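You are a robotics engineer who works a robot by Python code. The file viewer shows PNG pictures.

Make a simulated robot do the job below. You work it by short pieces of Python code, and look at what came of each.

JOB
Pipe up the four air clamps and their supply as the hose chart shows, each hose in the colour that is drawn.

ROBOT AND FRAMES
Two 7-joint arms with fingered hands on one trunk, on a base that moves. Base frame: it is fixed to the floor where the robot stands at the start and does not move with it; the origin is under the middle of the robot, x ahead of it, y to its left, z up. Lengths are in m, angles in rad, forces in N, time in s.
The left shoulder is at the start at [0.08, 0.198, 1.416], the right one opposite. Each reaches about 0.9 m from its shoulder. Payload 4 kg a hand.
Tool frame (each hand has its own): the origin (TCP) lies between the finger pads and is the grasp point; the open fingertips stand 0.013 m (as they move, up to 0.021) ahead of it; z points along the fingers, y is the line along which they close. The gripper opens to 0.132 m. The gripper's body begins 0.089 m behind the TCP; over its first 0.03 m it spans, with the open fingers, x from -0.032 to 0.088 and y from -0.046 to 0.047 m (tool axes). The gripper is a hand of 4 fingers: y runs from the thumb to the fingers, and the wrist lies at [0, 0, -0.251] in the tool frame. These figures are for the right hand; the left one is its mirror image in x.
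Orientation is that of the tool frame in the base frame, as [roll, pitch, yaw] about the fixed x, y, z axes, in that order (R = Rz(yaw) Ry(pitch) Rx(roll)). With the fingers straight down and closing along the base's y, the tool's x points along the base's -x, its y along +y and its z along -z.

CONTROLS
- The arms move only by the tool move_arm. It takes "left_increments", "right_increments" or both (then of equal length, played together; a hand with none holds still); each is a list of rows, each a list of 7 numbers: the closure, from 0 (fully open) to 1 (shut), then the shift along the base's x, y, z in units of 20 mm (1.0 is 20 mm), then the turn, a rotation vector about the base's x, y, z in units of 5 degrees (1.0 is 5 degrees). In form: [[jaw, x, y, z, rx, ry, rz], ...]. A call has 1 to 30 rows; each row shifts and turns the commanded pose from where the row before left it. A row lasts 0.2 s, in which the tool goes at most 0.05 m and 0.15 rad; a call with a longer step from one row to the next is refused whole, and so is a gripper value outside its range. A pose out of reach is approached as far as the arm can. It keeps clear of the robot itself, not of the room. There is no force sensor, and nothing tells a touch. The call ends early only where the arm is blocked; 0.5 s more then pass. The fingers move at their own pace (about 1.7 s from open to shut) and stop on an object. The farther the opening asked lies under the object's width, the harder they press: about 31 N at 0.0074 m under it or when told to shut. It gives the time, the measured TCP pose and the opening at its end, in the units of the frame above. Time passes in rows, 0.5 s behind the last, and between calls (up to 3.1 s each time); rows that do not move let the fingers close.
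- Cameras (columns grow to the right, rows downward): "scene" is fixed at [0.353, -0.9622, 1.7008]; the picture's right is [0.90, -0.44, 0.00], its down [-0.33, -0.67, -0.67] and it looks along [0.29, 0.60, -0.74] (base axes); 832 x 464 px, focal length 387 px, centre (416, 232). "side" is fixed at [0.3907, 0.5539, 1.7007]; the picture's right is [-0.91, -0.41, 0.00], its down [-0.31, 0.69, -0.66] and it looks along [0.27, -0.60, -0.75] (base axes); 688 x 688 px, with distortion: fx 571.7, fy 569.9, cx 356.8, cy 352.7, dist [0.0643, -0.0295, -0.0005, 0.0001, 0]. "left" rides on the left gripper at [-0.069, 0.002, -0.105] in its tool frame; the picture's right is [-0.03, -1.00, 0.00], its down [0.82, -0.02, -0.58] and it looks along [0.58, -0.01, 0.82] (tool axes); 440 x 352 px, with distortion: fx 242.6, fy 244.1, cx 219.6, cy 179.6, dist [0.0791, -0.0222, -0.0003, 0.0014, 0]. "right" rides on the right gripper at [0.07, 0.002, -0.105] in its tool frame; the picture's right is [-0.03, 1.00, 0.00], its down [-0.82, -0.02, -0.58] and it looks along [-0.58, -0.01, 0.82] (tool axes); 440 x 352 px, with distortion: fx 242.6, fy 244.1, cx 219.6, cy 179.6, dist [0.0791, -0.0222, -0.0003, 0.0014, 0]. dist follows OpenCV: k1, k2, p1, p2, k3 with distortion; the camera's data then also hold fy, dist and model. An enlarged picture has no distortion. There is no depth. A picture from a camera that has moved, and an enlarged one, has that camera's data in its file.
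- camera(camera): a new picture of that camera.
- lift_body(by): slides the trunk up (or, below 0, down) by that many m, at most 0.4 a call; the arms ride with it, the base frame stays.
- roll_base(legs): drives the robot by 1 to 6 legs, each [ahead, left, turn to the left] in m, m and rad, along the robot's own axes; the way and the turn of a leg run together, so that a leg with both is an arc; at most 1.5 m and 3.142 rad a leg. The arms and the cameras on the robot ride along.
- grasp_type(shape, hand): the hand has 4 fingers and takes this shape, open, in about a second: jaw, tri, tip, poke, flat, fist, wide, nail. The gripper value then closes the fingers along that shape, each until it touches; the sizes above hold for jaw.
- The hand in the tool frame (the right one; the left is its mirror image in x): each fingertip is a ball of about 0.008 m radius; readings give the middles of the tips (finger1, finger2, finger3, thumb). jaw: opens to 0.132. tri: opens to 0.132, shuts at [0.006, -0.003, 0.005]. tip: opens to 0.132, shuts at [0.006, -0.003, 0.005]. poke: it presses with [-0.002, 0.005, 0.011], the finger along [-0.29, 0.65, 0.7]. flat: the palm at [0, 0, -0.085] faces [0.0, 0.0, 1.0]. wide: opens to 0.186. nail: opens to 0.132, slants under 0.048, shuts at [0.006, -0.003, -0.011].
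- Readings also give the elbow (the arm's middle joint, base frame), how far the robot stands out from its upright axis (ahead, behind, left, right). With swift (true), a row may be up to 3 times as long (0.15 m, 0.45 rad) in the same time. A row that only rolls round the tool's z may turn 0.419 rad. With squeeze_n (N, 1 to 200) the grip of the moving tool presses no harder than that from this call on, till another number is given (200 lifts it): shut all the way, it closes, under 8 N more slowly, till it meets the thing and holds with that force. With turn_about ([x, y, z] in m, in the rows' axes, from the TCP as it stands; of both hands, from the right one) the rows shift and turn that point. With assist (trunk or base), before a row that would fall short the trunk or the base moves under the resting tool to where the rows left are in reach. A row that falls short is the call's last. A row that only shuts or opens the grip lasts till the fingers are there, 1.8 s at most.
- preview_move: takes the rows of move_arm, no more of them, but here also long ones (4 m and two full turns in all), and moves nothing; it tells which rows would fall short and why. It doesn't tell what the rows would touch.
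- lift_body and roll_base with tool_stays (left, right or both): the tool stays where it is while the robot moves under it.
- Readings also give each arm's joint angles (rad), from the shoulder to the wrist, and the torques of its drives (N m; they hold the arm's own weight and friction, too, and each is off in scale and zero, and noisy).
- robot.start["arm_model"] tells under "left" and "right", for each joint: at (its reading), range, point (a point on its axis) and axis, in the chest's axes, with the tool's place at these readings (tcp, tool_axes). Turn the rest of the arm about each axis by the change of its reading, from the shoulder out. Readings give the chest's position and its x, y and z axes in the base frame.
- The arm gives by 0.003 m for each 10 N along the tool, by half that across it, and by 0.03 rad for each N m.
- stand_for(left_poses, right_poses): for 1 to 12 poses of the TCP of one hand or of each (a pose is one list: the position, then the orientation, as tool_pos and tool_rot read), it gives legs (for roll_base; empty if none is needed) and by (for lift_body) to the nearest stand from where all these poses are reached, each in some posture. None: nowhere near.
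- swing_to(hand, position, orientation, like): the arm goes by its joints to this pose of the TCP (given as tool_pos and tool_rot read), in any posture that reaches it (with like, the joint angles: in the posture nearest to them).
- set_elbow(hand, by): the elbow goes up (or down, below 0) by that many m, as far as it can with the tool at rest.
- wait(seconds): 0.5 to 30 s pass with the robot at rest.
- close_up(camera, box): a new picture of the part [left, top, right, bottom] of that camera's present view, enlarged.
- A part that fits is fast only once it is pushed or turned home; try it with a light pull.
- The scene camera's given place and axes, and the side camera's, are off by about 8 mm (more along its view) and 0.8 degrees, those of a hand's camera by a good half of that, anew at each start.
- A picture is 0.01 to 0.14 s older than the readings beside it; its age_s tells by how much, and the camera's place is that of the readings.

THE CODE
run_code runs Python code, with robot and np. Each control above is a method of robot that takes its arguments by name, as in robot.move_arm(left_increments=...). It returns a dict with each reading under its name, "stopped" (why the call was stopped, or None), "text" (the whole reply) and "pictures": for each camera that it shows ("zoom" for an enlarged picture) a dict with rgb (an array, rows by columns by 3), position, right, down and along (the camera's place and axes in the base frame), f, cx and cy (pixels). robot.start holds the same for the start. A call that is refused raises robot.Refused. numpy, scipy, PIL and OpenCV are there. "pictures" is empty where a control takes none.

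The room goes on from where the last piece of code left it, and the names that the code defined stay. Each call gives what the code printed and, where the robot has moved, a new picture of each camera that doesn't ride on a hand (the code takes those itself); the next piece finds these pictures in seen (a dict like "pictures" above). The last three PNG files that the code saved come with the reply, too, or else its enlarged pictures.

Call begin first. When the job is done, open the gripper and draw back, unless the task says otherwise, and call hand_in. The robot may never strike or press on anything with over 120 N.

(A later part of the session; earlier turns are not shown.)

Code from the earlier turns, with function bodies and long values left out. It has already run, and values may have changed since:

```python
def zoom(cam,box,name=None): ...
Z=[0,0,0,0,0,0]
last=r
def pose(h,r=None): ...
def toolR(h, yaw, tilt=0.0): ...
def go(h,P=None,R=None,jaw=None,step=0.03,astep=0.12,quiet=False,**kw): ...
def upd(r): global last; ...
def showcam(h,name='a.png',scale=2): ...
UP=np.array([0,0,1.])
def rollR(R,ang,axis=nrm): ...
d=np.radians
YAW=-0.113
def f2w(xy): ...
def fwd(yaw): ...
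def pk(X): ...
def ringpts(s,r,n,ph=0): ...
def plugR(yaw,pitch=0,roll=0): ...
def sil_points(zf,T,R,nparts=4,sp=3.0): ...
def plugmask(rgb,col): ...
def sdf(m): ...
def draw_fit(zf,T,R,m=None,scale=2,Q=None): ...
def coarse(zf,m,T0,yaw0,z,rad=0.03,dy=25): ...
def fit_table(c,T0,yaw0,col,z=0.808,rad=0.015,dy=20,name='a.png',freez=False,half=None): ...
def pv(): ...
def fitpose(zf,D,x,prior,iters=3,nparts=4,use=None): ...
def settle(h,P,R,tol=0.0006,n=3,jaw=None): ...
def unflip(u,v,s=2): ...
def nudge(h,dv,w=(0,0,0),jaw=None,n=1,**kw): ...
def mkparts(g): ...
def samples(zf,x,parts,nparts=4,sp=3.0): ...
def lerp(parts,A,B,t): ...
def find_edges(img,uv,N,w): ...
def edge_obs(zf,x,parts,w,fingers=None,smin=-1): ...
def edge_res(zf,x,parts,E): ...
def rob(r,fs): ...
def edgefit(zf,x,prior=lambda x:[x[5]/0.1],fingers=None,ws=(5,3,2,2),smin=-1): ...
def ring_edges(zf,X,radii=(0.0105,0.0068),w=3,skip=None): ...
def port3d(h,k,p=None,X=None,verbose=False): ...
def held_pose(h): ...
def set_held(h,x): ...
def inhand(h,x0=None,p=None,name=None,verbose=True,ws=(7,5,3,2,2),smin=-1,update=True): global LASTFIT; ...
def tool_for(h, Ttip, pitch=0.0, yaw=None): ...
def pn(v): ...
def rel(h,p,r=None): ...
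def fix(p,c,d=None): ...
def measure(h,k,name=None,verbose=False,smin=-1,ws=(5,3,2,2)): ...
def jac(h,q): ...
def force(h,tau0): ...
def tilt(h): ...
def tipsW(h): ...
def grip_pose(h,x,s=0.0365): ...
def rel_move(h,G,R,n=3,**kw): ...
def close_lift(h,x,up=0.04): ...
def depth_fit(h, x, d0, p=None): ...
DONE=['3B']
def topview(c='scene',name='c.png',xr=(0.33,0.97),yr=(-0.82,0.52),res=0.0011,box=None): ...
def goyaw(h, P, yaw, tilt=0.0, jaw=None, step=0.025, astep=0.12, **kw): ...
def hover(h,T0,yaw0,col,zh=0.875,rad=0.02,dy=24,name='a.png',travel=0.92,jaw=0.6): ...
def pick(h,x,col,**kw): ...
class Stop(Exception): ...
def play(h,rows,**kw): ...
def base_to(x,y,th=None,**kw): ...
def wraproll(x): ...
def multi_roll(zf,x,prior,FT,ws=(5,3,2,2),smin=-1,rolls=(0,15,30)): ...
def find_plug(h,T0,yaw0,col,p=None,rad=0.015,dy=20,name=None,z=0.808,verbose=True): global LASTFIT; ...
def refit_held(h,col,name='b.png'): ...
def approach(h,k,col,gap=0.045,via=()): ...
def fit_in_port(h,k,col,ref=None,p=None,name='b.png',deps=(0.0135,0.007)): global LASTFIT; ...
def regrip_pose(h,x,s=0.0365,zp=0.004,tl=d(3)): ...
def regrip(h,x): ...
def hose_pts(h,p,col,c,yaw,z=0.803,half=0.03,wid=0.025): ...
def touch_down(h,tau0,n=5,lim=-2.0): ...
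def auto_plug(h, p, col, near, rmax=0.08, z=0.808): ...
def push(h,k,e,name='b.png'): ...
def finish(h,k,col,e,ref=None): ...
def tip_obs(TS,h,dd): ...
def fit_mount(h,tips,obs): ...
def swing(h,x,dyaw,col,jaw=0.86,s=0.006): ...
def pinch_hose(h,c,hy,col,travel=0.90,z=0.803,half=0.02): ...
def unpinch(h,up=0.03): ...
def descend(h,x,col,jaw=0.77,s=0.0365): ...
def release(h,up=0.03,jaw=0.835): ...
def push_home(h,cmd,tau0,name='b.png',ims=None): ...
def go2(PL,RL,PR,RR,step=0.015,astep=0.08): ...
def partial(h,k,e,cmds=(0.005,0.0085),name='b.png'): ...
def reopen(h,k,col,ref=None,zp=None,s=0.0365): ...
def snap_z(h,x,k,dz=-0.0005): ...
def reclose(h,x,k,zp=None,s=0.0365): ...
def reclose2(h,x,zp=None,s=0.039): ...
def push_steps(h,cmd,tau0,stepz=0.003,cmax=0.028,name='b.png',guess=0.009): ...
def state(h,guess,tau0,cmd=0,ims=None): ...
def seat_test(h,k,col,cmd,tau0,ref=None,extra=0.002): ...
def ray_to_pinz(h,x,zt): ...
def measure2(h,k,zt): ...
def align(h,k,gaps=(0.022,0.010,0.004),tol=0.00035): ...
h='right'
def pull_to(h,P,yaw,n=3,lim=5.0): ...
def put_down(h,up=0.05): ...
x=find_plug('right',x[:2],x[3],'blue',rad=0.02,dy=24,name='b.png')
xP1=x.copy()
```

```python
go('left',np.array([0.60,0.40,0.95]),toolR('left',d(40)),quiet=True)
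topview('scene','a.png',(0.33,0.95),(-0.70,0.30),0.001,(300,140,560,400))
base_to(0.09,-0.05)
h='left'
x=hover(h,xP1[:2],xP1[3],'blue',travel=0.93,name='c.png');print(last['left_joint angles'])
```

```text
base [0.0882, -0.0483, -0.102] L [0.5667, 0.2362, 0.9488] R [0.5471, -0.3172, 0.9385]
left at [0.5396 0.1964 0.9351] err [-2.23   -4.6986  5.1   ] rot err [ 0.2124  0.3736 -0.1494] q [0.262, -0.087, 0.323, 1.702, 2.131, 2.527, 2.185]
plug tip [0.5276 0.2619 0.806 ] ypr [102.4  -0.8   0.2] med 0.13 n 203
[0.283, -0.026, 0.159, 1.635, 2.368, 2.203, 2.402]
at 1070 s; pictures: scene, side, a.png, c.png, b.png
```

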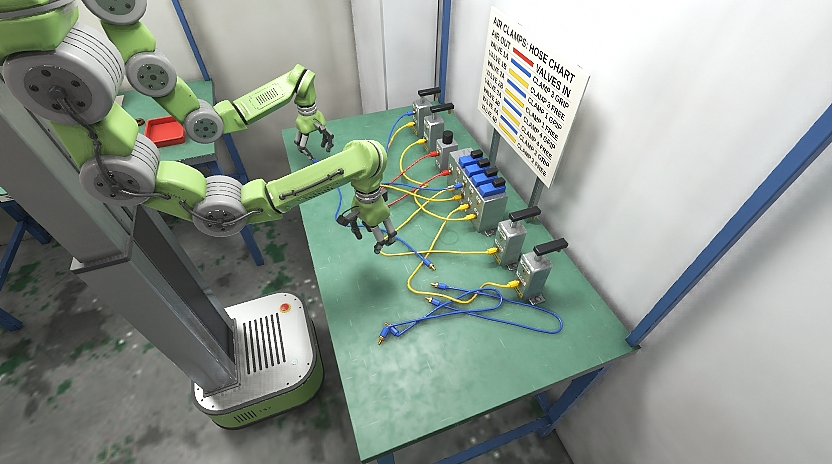

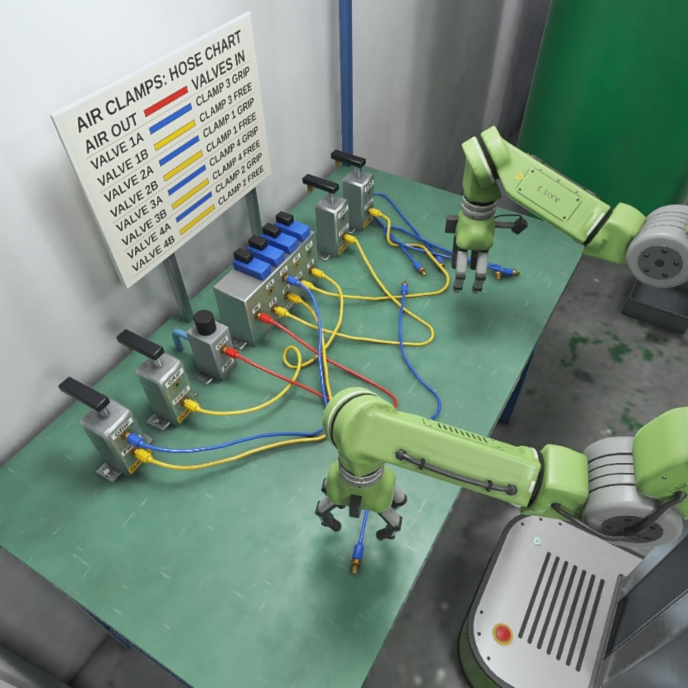

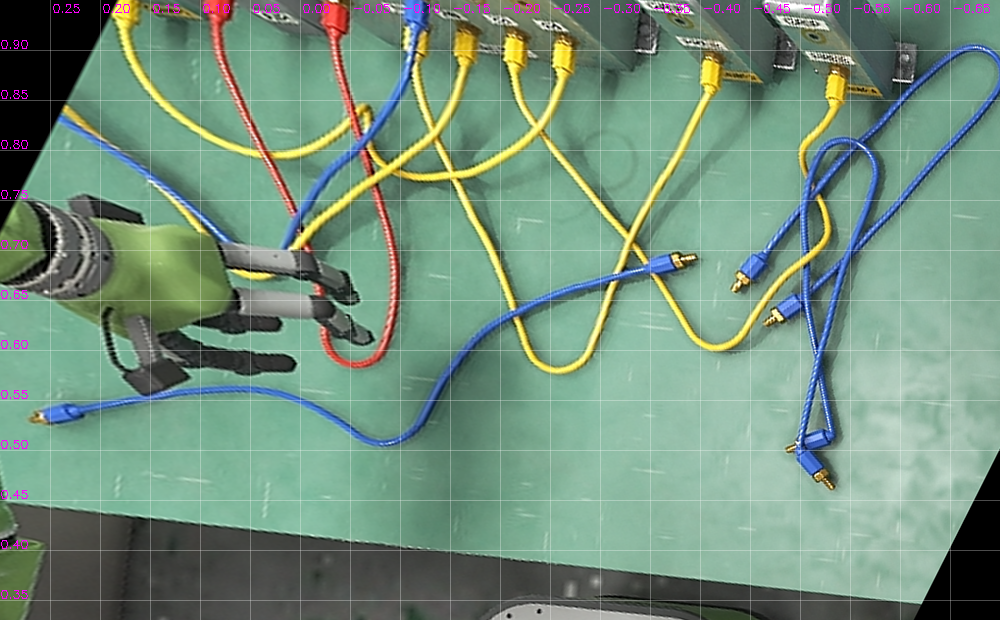

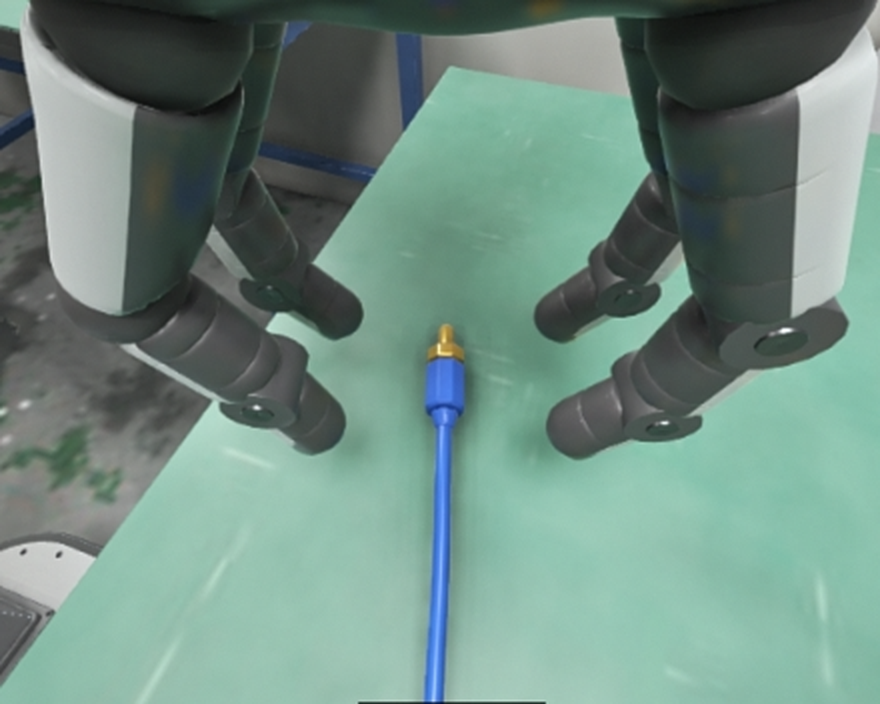

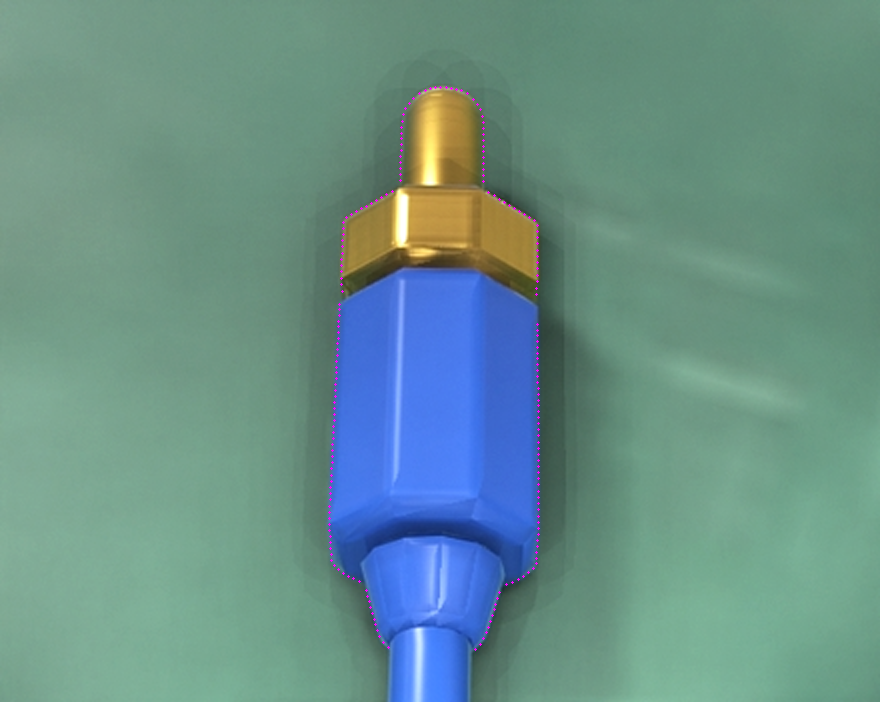

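```python
x=pick(h,x,'blue')
goyaw(h,np.array([0.45,0.33,0.86]),d(112),step=0.008,astep=0.05,quiet=True)
goyaw(h,np.array([0.42,0.44,0.86]),d(112),step=0.008,astep=0.05)
topview('side','a.png',(0.33,0.95),(-0.50,0.45),0.001,None)
```

```text
plug tip [0.529  0.2606 0.8046] ypr [102.4  -0.8   0.2] med 0.13 n 192
touch [ 0.8 -0.2 -2. ] [0.54   0.2086 0.8161]
plug ypr [102.4  -0.7   0.2] in tool tip [54.3 -0.   9.7] pinch s 36.3 y 0.1 z 9.2 relpitch -0.8 med 0.11 n 208
tips [[-0.0181, 0.005, 0.0021], [0.0175, 0.0123, 0.004], [0.0184, -0.0125, 0.0041], [-0.0188, -0.0093, 0.0033]]
plug ypr [102.    0.2   0.2] in tool tip [55.1 -0.4  8.3] pinch s 37.1 y -0.6 z 8.3 relpitch 0.0 med 0.26 n 137
left at [0.4194 0.4405 0.8608] err [-0.6  0.5  0.8] rot err [-0.0189 -0.1061  0.0133] q [1.021, 0.028, 0.166, 1.51, 2.423, 2.105, 1.888]
at 1089 s; pictures: scene, side, b.png, a.png
```

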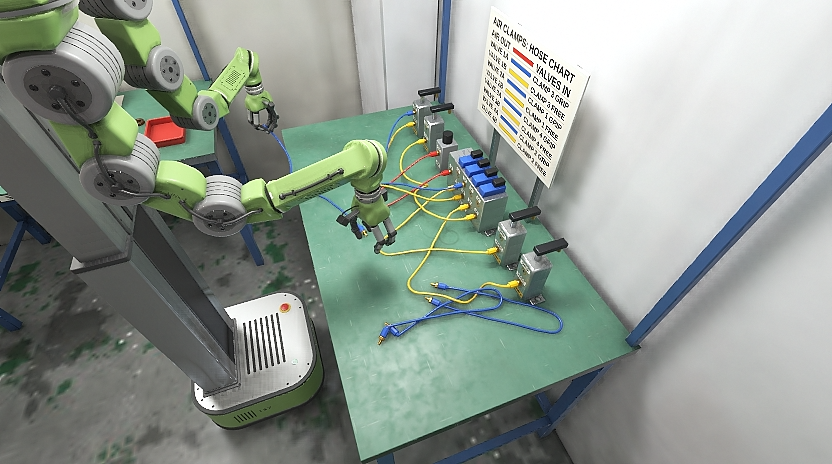

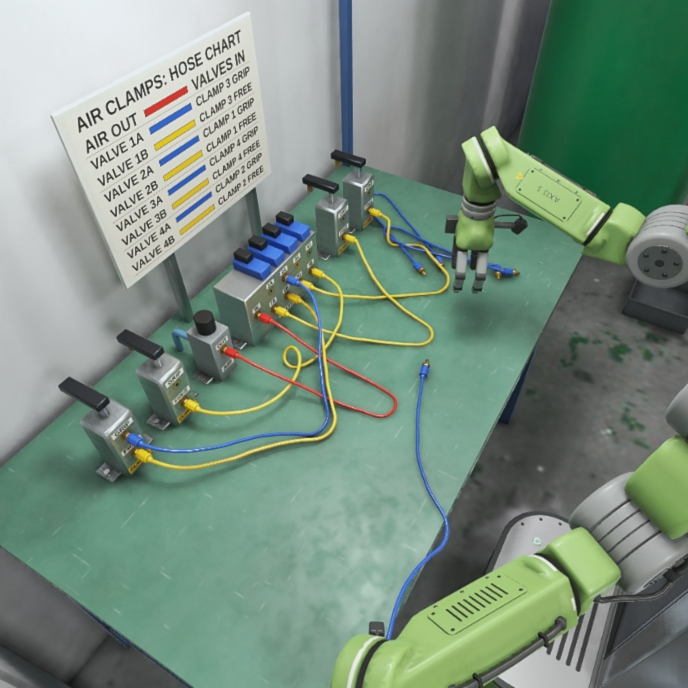

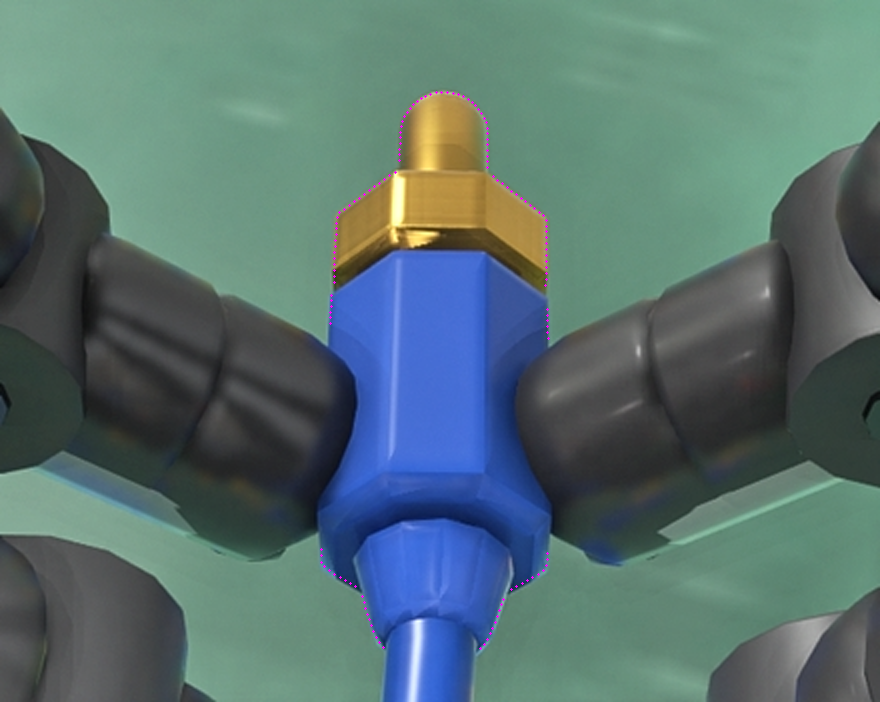

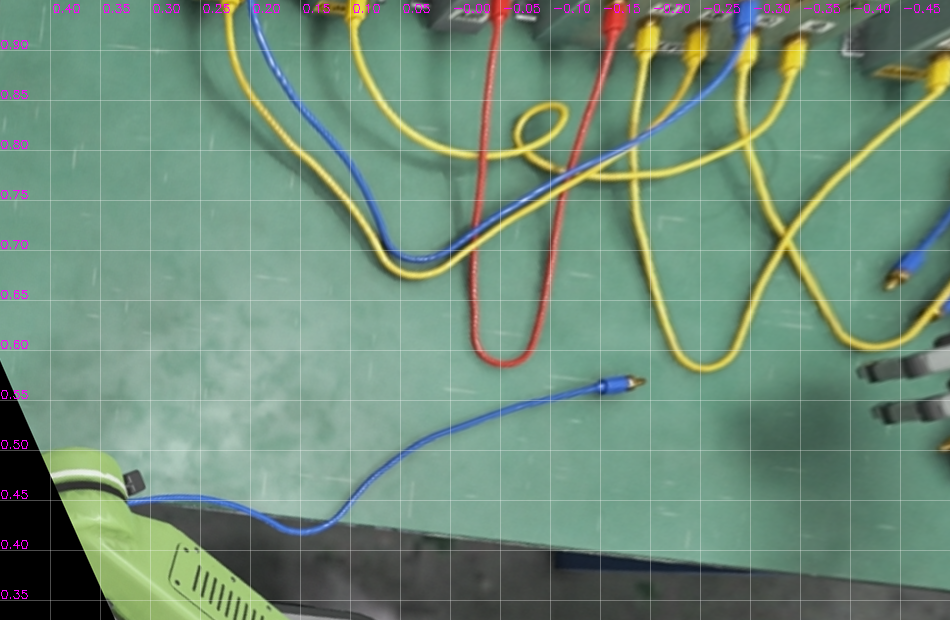

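```python
h='right'
x=hover(h,(0.568,-0.194),d(-83),'blue',travel=0.93,name='c.png');print(last['right_joint angles'])
if LASTFIT['med']<0.3:
    x=pick(h,x,'blue');showcam(h)
```

```text
right at [ 0.5625 -0.1327  0.9329] err [1.8122 1.7472 2.9   ] rot err [-0.1097 -0.0475 -0.2274] q [-0.384, 0.147, 0.283, 1.44, 2.248, 2.377, 2.412]
plug tip [ 0.568  -0.1926  0.8066] ypr [-82.8  -1.3  45. ] med 0.08 n 213
[-0.38, 0.185, 0.152, 1.372, 2.421, 2.107, 2.578]
plug tip [ 0.5682 -0.1928  0.8073] ypr [-82.7  -1.3   0.2] med 0.12 n 200
touch [ 0.1  0.7 -1.6] [ 0.5614 -0.1383  0.8156]
plug ypr [-82.7  -1.1   0.1] in tool tip [-54.4  -0.7   7.4] pinch s 36.4 y -0.6 z 6.7 relpitch -1.2 med 0.10 n 208
tips [[0.0182, 0.0062, 0.0027], [-0.0179, 0.0119, 0.0037], [-0.0181, -0.0128, 0.0038], [0.0188, -0.0098, 0.0023]]
plug ypr [-81.2  -1.2  -0.3] in tool tip [-54.6   0.3   7.1] pinch s 36.6 y -0.8 z 6.2 relpitch -1.4 med 0.24 n 132
at 1105 s; pictures: scene, side, c.png, b.png, a.png
```

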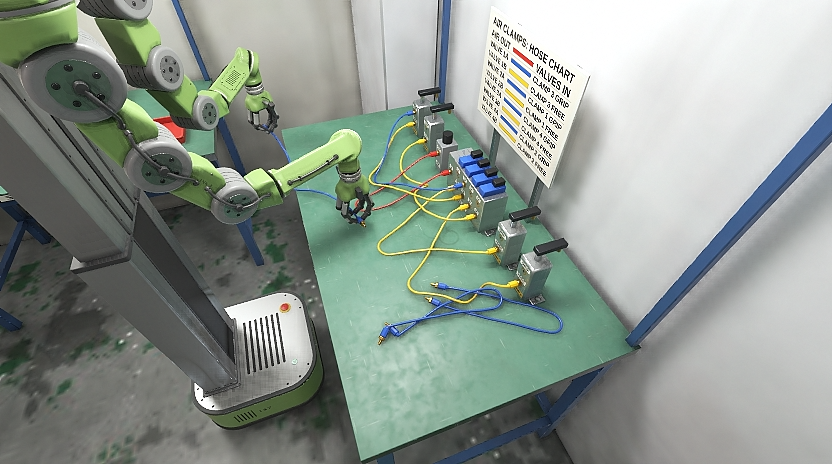

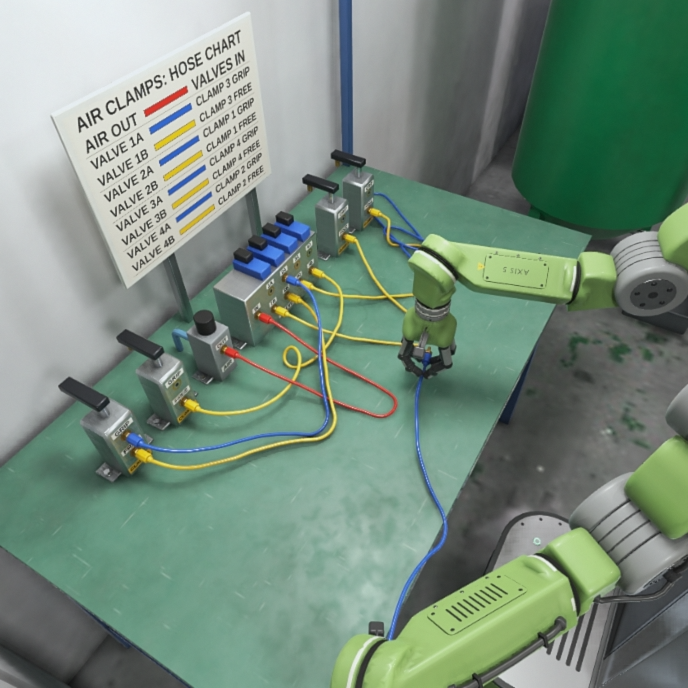

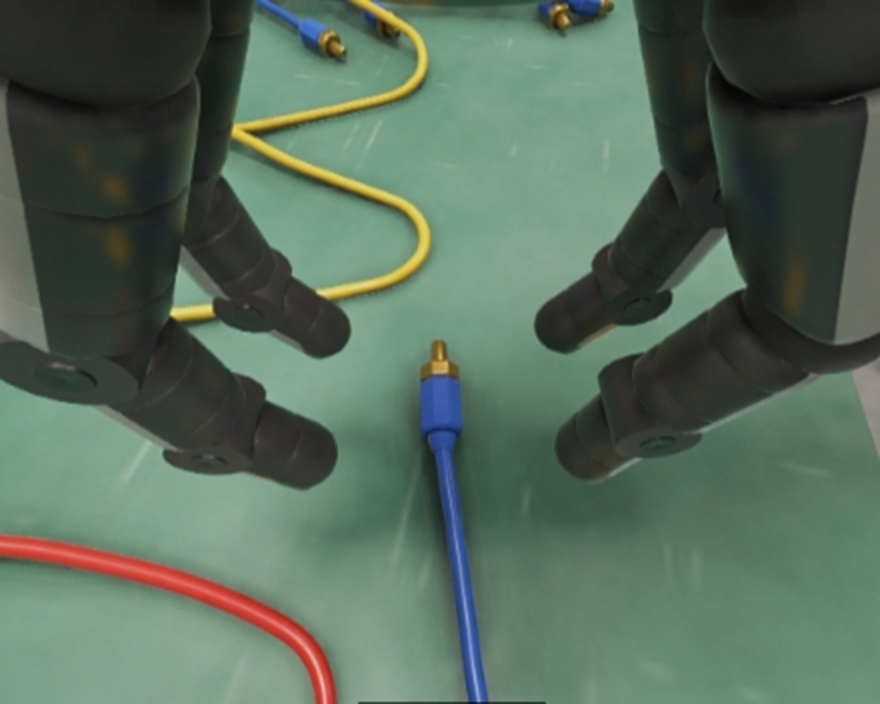

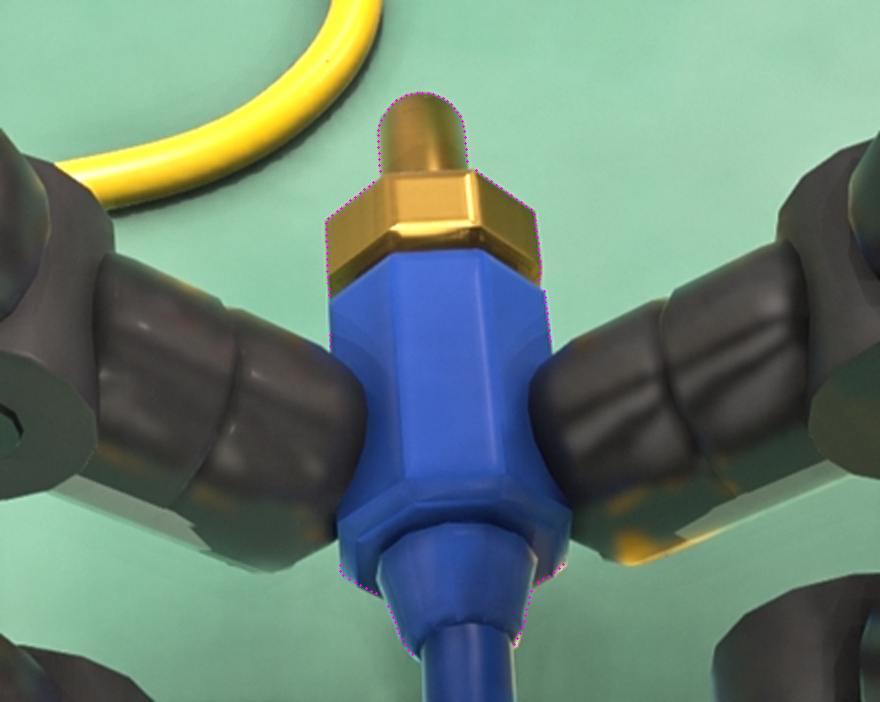

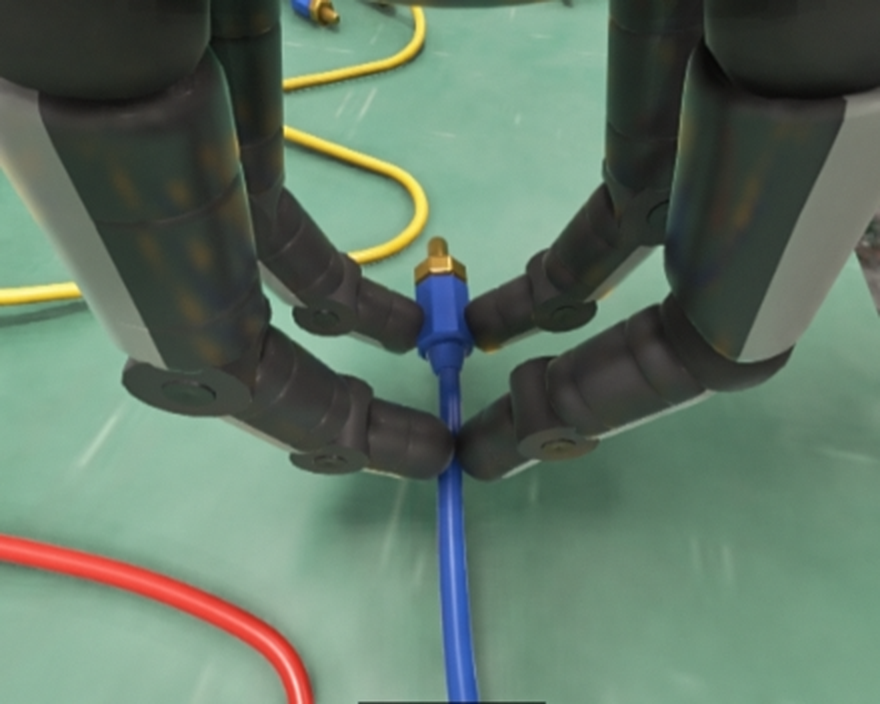

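```python
go2(np.array([0.47,0.38,0.96]),toolR('left',d(85)),np.array([0.56,-0.14,0.96]),toolR('right',d(-70)))
go2(np.array([0.57,0.19,0.965]),toolR('left',d(40)),np.array([0.55,-0.31,0.965]),toolR('right',d(-50)))
base_to(0.30,-0.07)
go2(np.array([0.80,0.13,0.94]),toolR('left',YAW),np.array([0.77,-0.29,0.94]),toolR('right',YAW))
x=refit_held('left','blue',name='c.png');x=refit_held('right','blue',name='b.png')
```

```text
[0.4702 0.3812 0.9588] [ 0.5588 -0.1381  0.9614]
[0.5686 0.189  0.9659] [ 0.551  -0.3109  0.9641]
base [0.2992, -0.0706, -0.103] L [0.7811, 0.1683, 0.9642] R [0.7611, -0.3324, 0.9638]
[0.8    0.1309 0.944 ] [ 0.7692 -0.29    0.9414]
plug ypr [-6.7  0.3 -0.2] in tool tip [55.  -0.5  8.1] pinch s 37.0 y -0.6 z 8.2 relpitch 0.1 med 0.29 n 137
plug ypr [-4.7 -1.2 -0.9] in tool tip [-54.3   0.3   6.9] pinch s 36.3 y -0.9 z 5.9 relpitch -1.5 med 0.23 n 129
at 1123 s; pictures: scene, side, c.png, b.png
```

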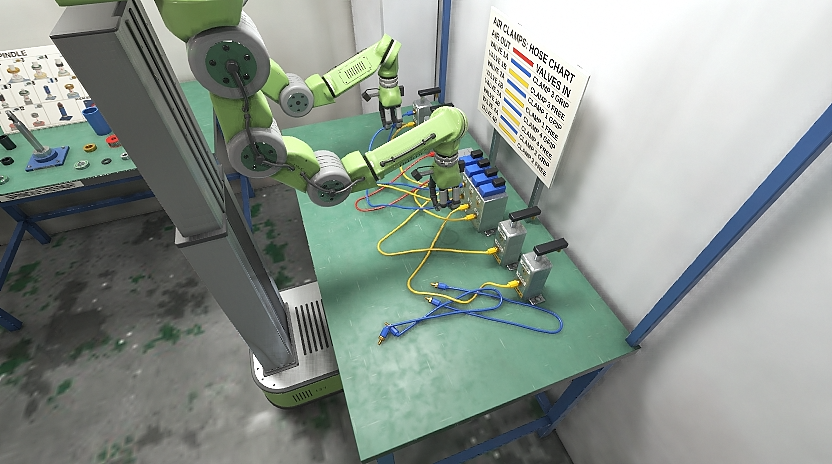

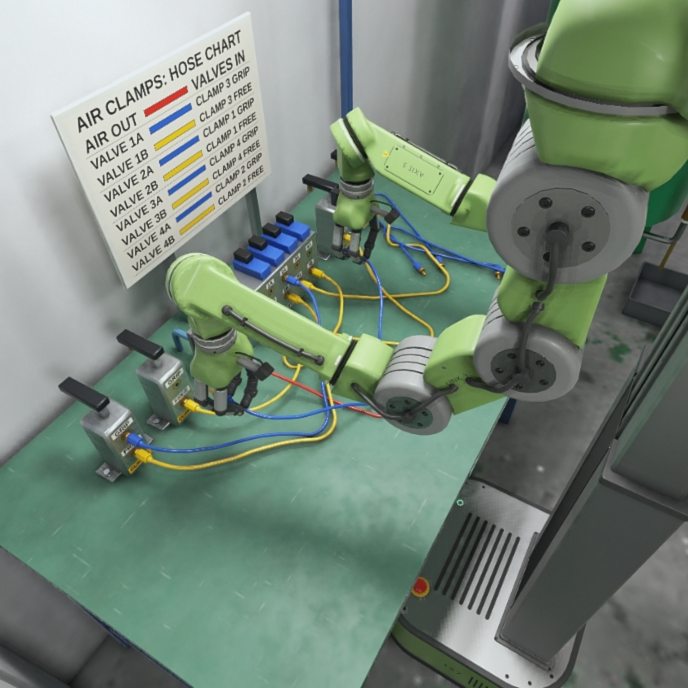

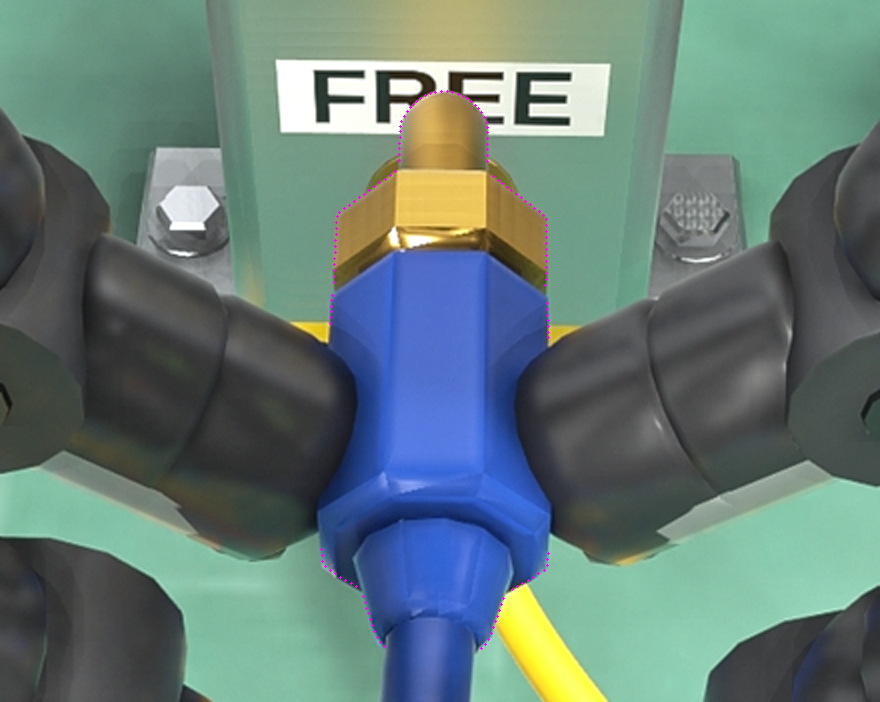

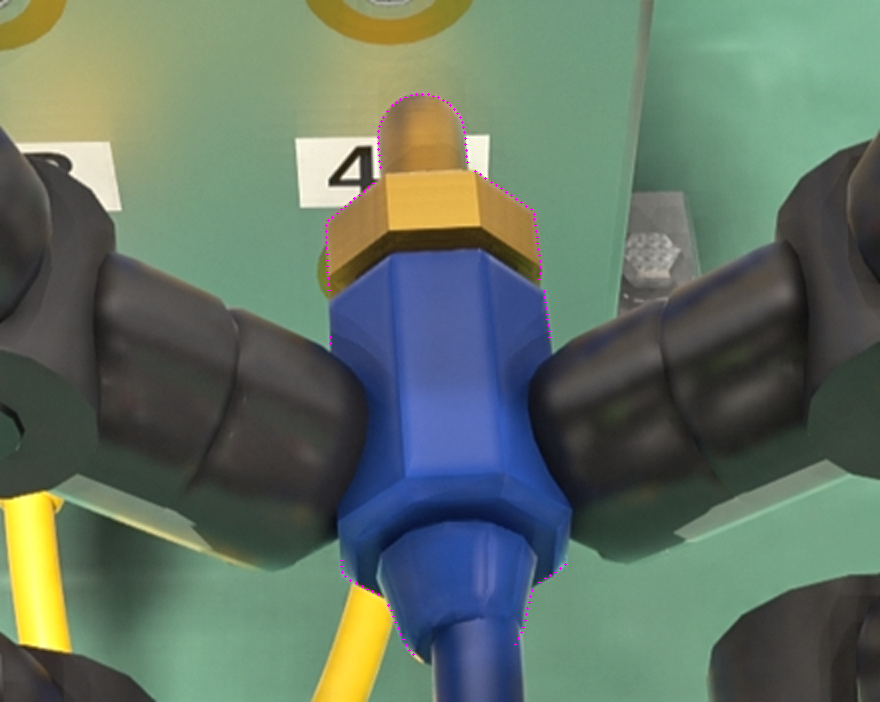

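```python
h='left'
x,X,e=approach(h,'C2G','blue');showcam(h)
```

```text
left at [0.8324 0.1238 0.9066] err [-0.6505 -1.8295 -1.4758] rot err [ 0.3341  0.1029 -0.1649] q [0.115, 0.112, 0.363, 1.3, 2.346, 2.222, 0.653]
plug ypr [-6.7 -0.2  1.1] in tool tip [54.6 -0.5  7.7] pinch s 36.6 y -0.6 z 7.7 relpitch -0.0 med 0.19 n 137
C2G tip-port [-46.2   -2.58   1.84] yaw -0.3 pitch -0.2 | pinch s 36.5 y -0.6 z 7.7 med 0.18 n 137 | port [ 0.18  0.76 -2.51] [96, 96]
C2G tip-port [-21.74  -0.35   0.44] yaw -0.5 pitch -0.4 | pinch s 36.6 y -0.6 z 7.7 med 0.29 n 136 | port [ 0.26  1.07 -1.22] [96, 96]
C2G tip-port [-10.69  -0.13   0.23] yaw -0.4 pitch 0.5 | pinch s 36.6 y -0.6 z 8.0 med 0.22 n 135 | port [ 0.35  1.24 -1.49] [86, 96]
C2G tip-port [-3.74  0.01 -0.01] yaw -0.3 pitch 0.3 | pinch s 36.6 y -0.6 z 7.9 med 0.20 n 138 | port [ 0.85  1.19 -1.91] [84, 77]
at 1133 s; pictures: scene, side, b.png, a.png
```

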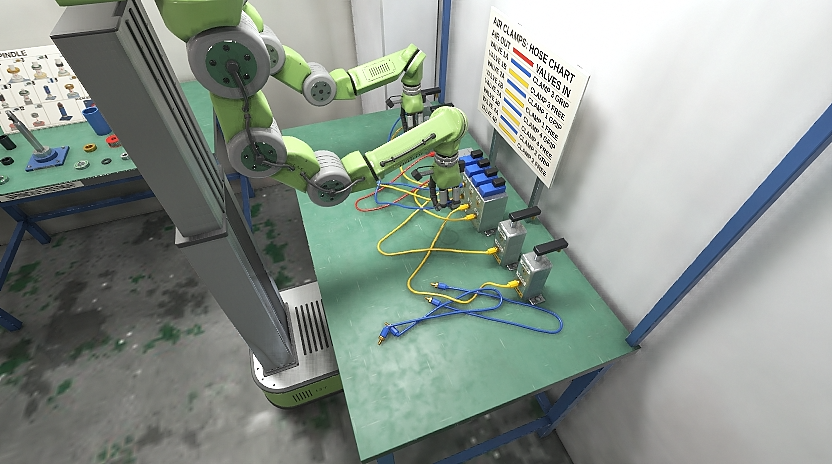

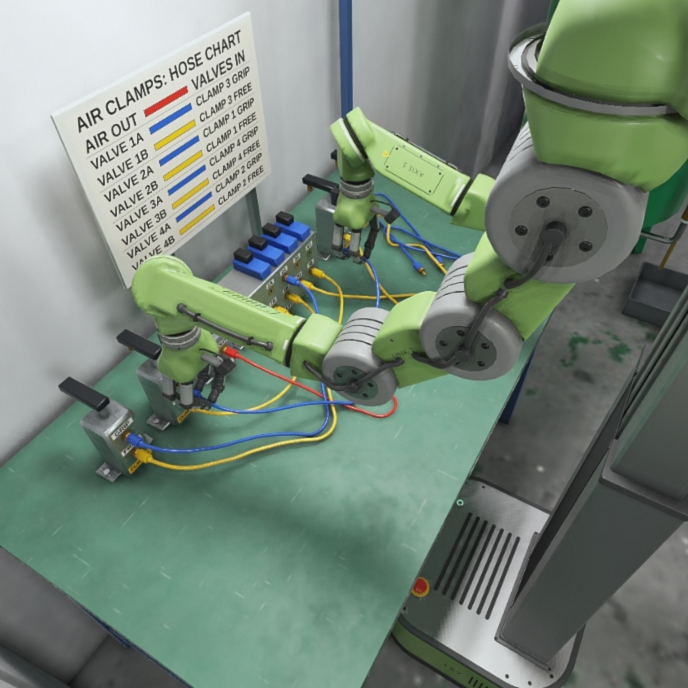

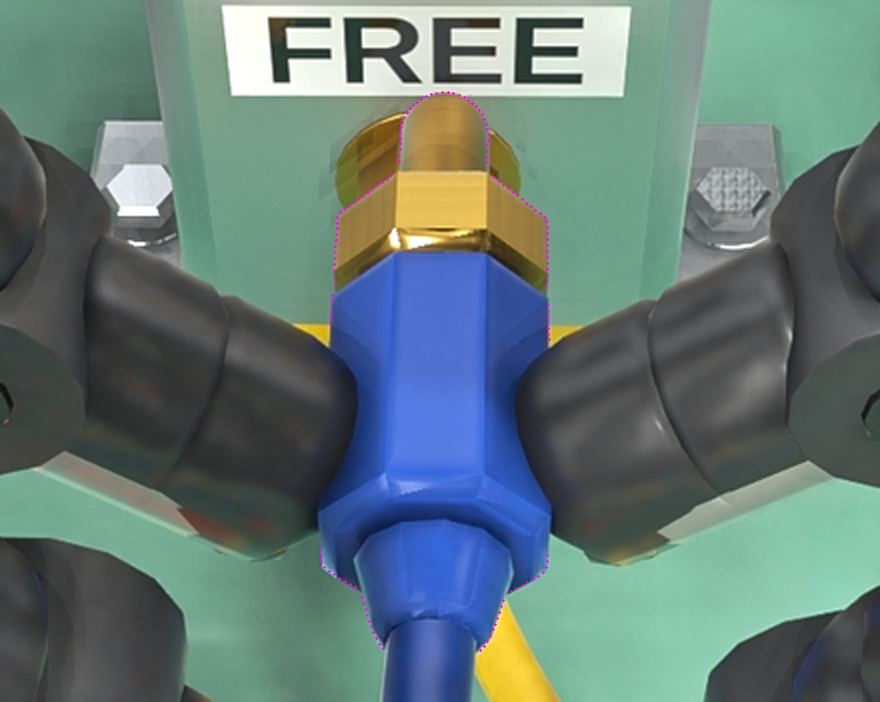

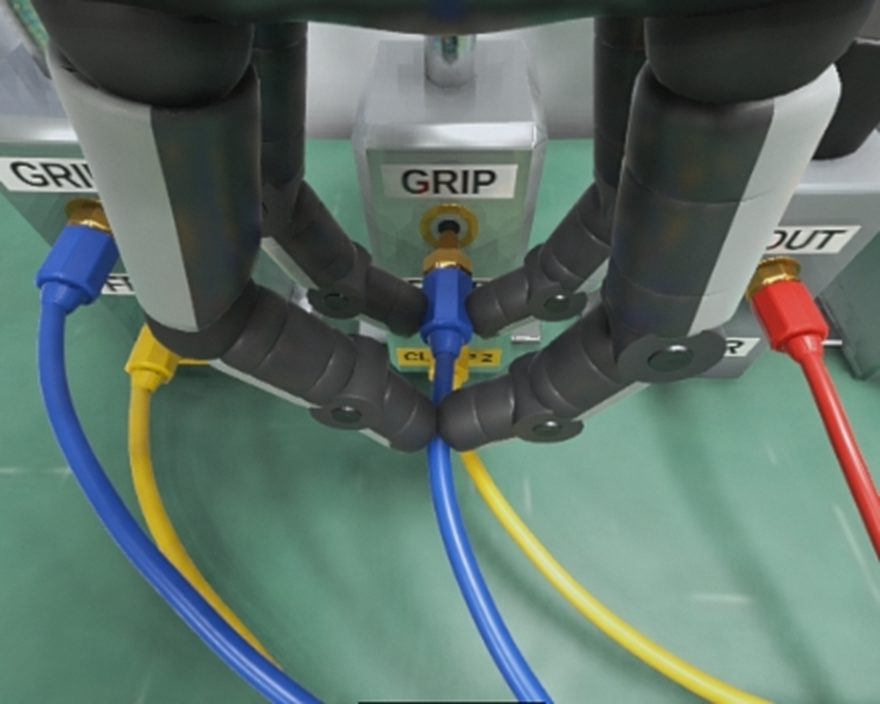

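```python
finish(h,'C2G','blue',e,ref=None);print(DONE)
```

```text
cmd 5.0 depth 3.39 (sc 0.30) F [ 4.7  0.1 -1.2] yaw -0.3 pitch 1.5 pinch s 36.5 z 7.8 med 0.17 n 101 
  cmd 16.5 depth 8.72 (sc 0.30) F [21.5 -0.9 -5.8] yaw 0.2 pitch 2.3 pinch s 35.8 z 7.5 med 0.18 n 106 
  cmd 19.5 depth 12.82 (sc 0.30) F [19.9 -0.3 -6. ] yaw 0.1 pitch 1.4 pinch s 35.5 z 7.1 med 0.17 n 105 
  cmd 9.6 depth 13.11 (sc 0.30) F [-8.9  1.8  3.6] yaw -0.6 pitch -0.2 pinch s 36.6 z 7.6 med 0.18 n 99 
C2G in port [13.8   1.75 -0.35] yaw -0.2 pitch 2.9 roll 0.6 depth 13.87 sc 0.30 med 0.17 n 131
['3B', 'C4F', '1B', 'C3F', '4B', 'C2F', 'IN', 'OUT', 'C1F', '2B', 'C1G', '2A', 'C2G']
at 1145 s; pictures: scene, side, b.png, c.png, a.png
```

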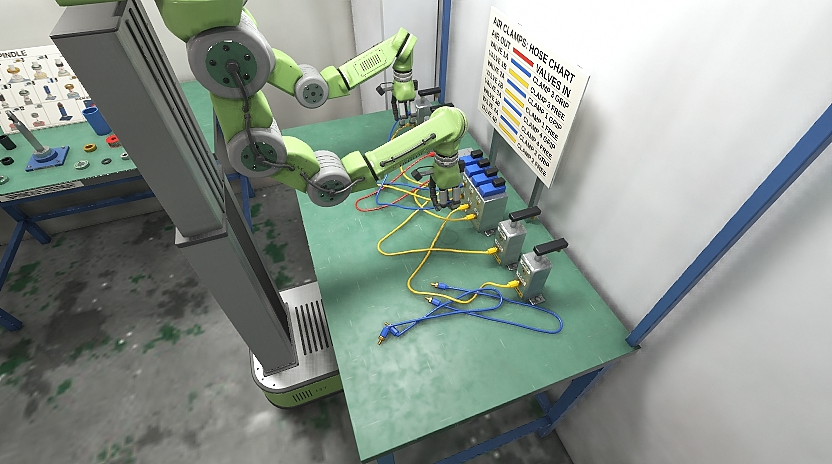

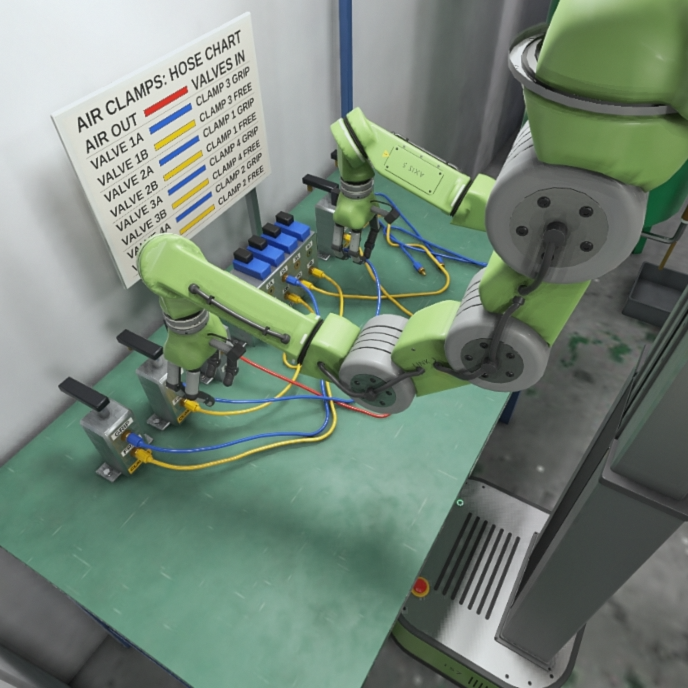

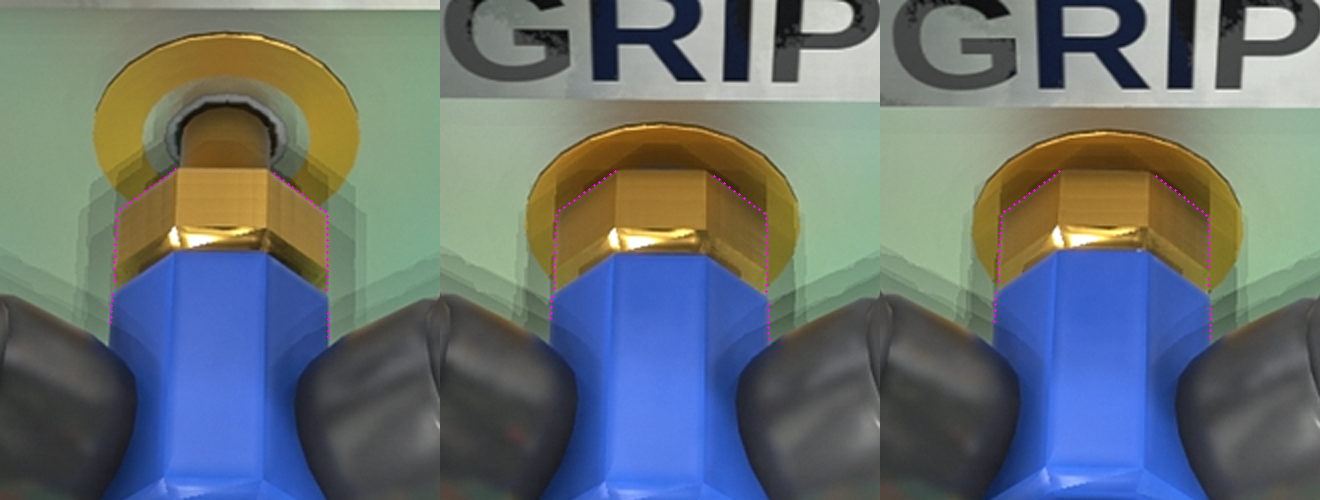

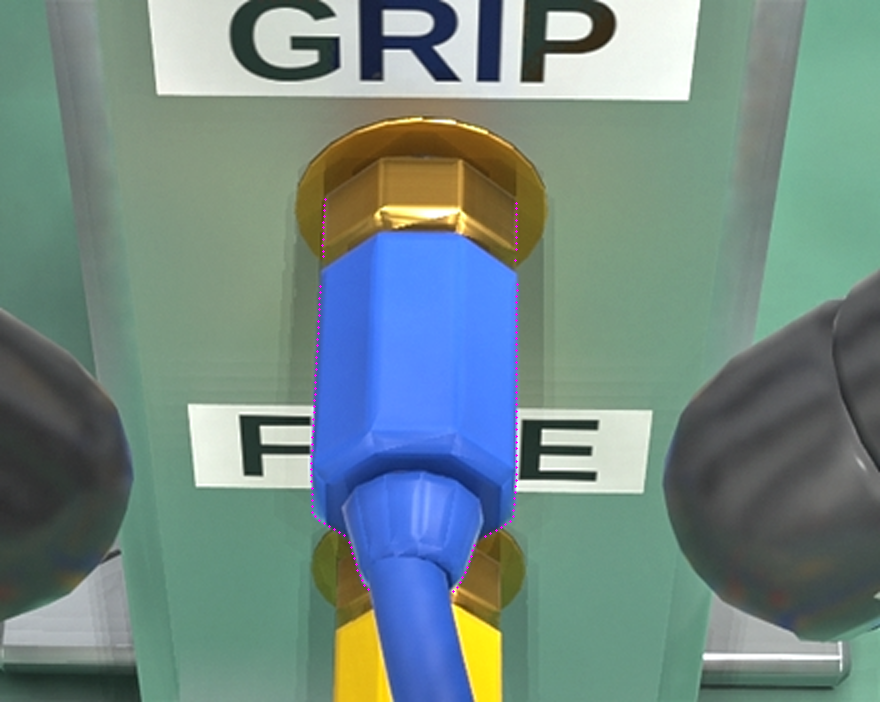

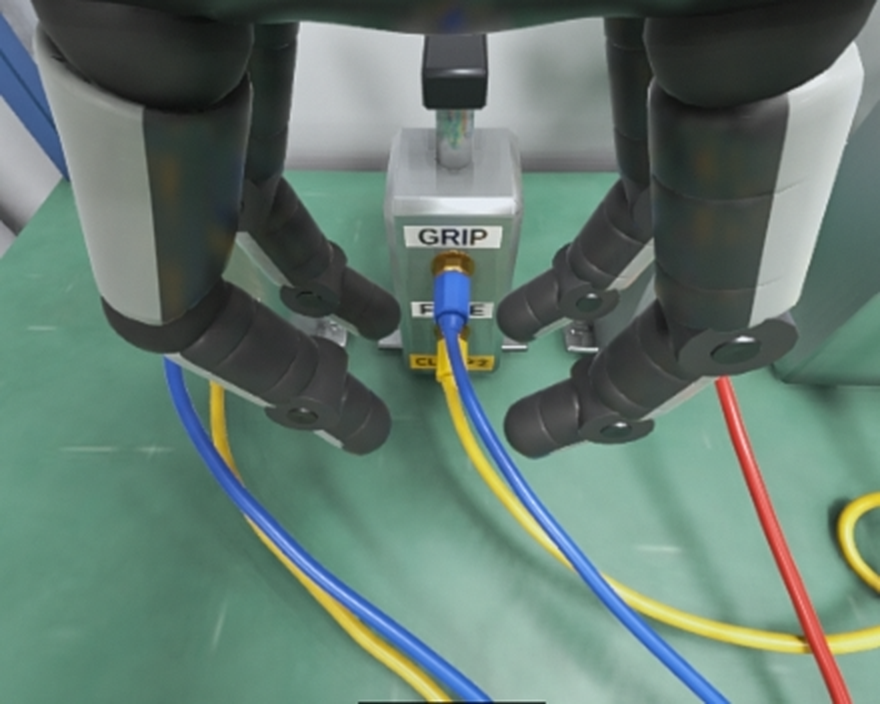

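```python
go('left',np.array([0.77,0.15,0.962]),toolR('left',YAW),jaw=0.6,quiet=True)
h='right'
x,X,e=approach(h,'4A','blue');showcam(h)
```

```text
right at [ 0.785  -0.2887  0.9051] err [-1.5146  0.0065 -0.3586] rot err [-0.0343  0.3995  0.2442] q [-0.077, 0.04, 0.429, 1.306, 2.37, 2.185, 0.918]
plug ypr [-6.2  0.2 -0.5] in tool tip [-54.4   0.3   6.8] pinch s 36.4 y -1.0 z 6.2 relpitch -1.1 med 0.22 n 134
4A tip-port [-46.81   0.15   0.39] yaw 0.2 pitch 0.1 | pinch s 36.4 y -0.9 z 6.1 med 0.25 n 135 | port [ 0.47 -0.21 -0.86] [96, 96]
4A tip-port [-21.35  -0.49   0.46] yaw 0.2 pitch -0.5 | pinch s 36.1 y -0.9 z 5.7 med 0.25 n 129 | port [-0.2   0.47 -0.38] [96, 96]
4A tip-port [-9.69 -0.18  0.03] yaw 0.3 pitch 0.1 | pinch s 36.3 y -1.0 z 6.0 med 0.21 n 134 | port [ 0.65  1.46 -0.36] [85, 96]
4A tip-port [-4.75  0.58  0.03] yaw 0.1 pitch 0.2 | pinch s 36.4 y -0.9 z 6.1 med 0.20 n 134 | port [-0.33  0.99 -0.63] [84, 76]
4A tip-port [-3.86 -0.06  0.28] yaw 0.1 pitch 0.1 | pinch s 36.4 y -0.9 z 6.0 med 0.20 n 134 | port [ 0.    1.46 -0.67] [83, 76]
at 1154 s; pictures: scene, side, b.png, a.png
```

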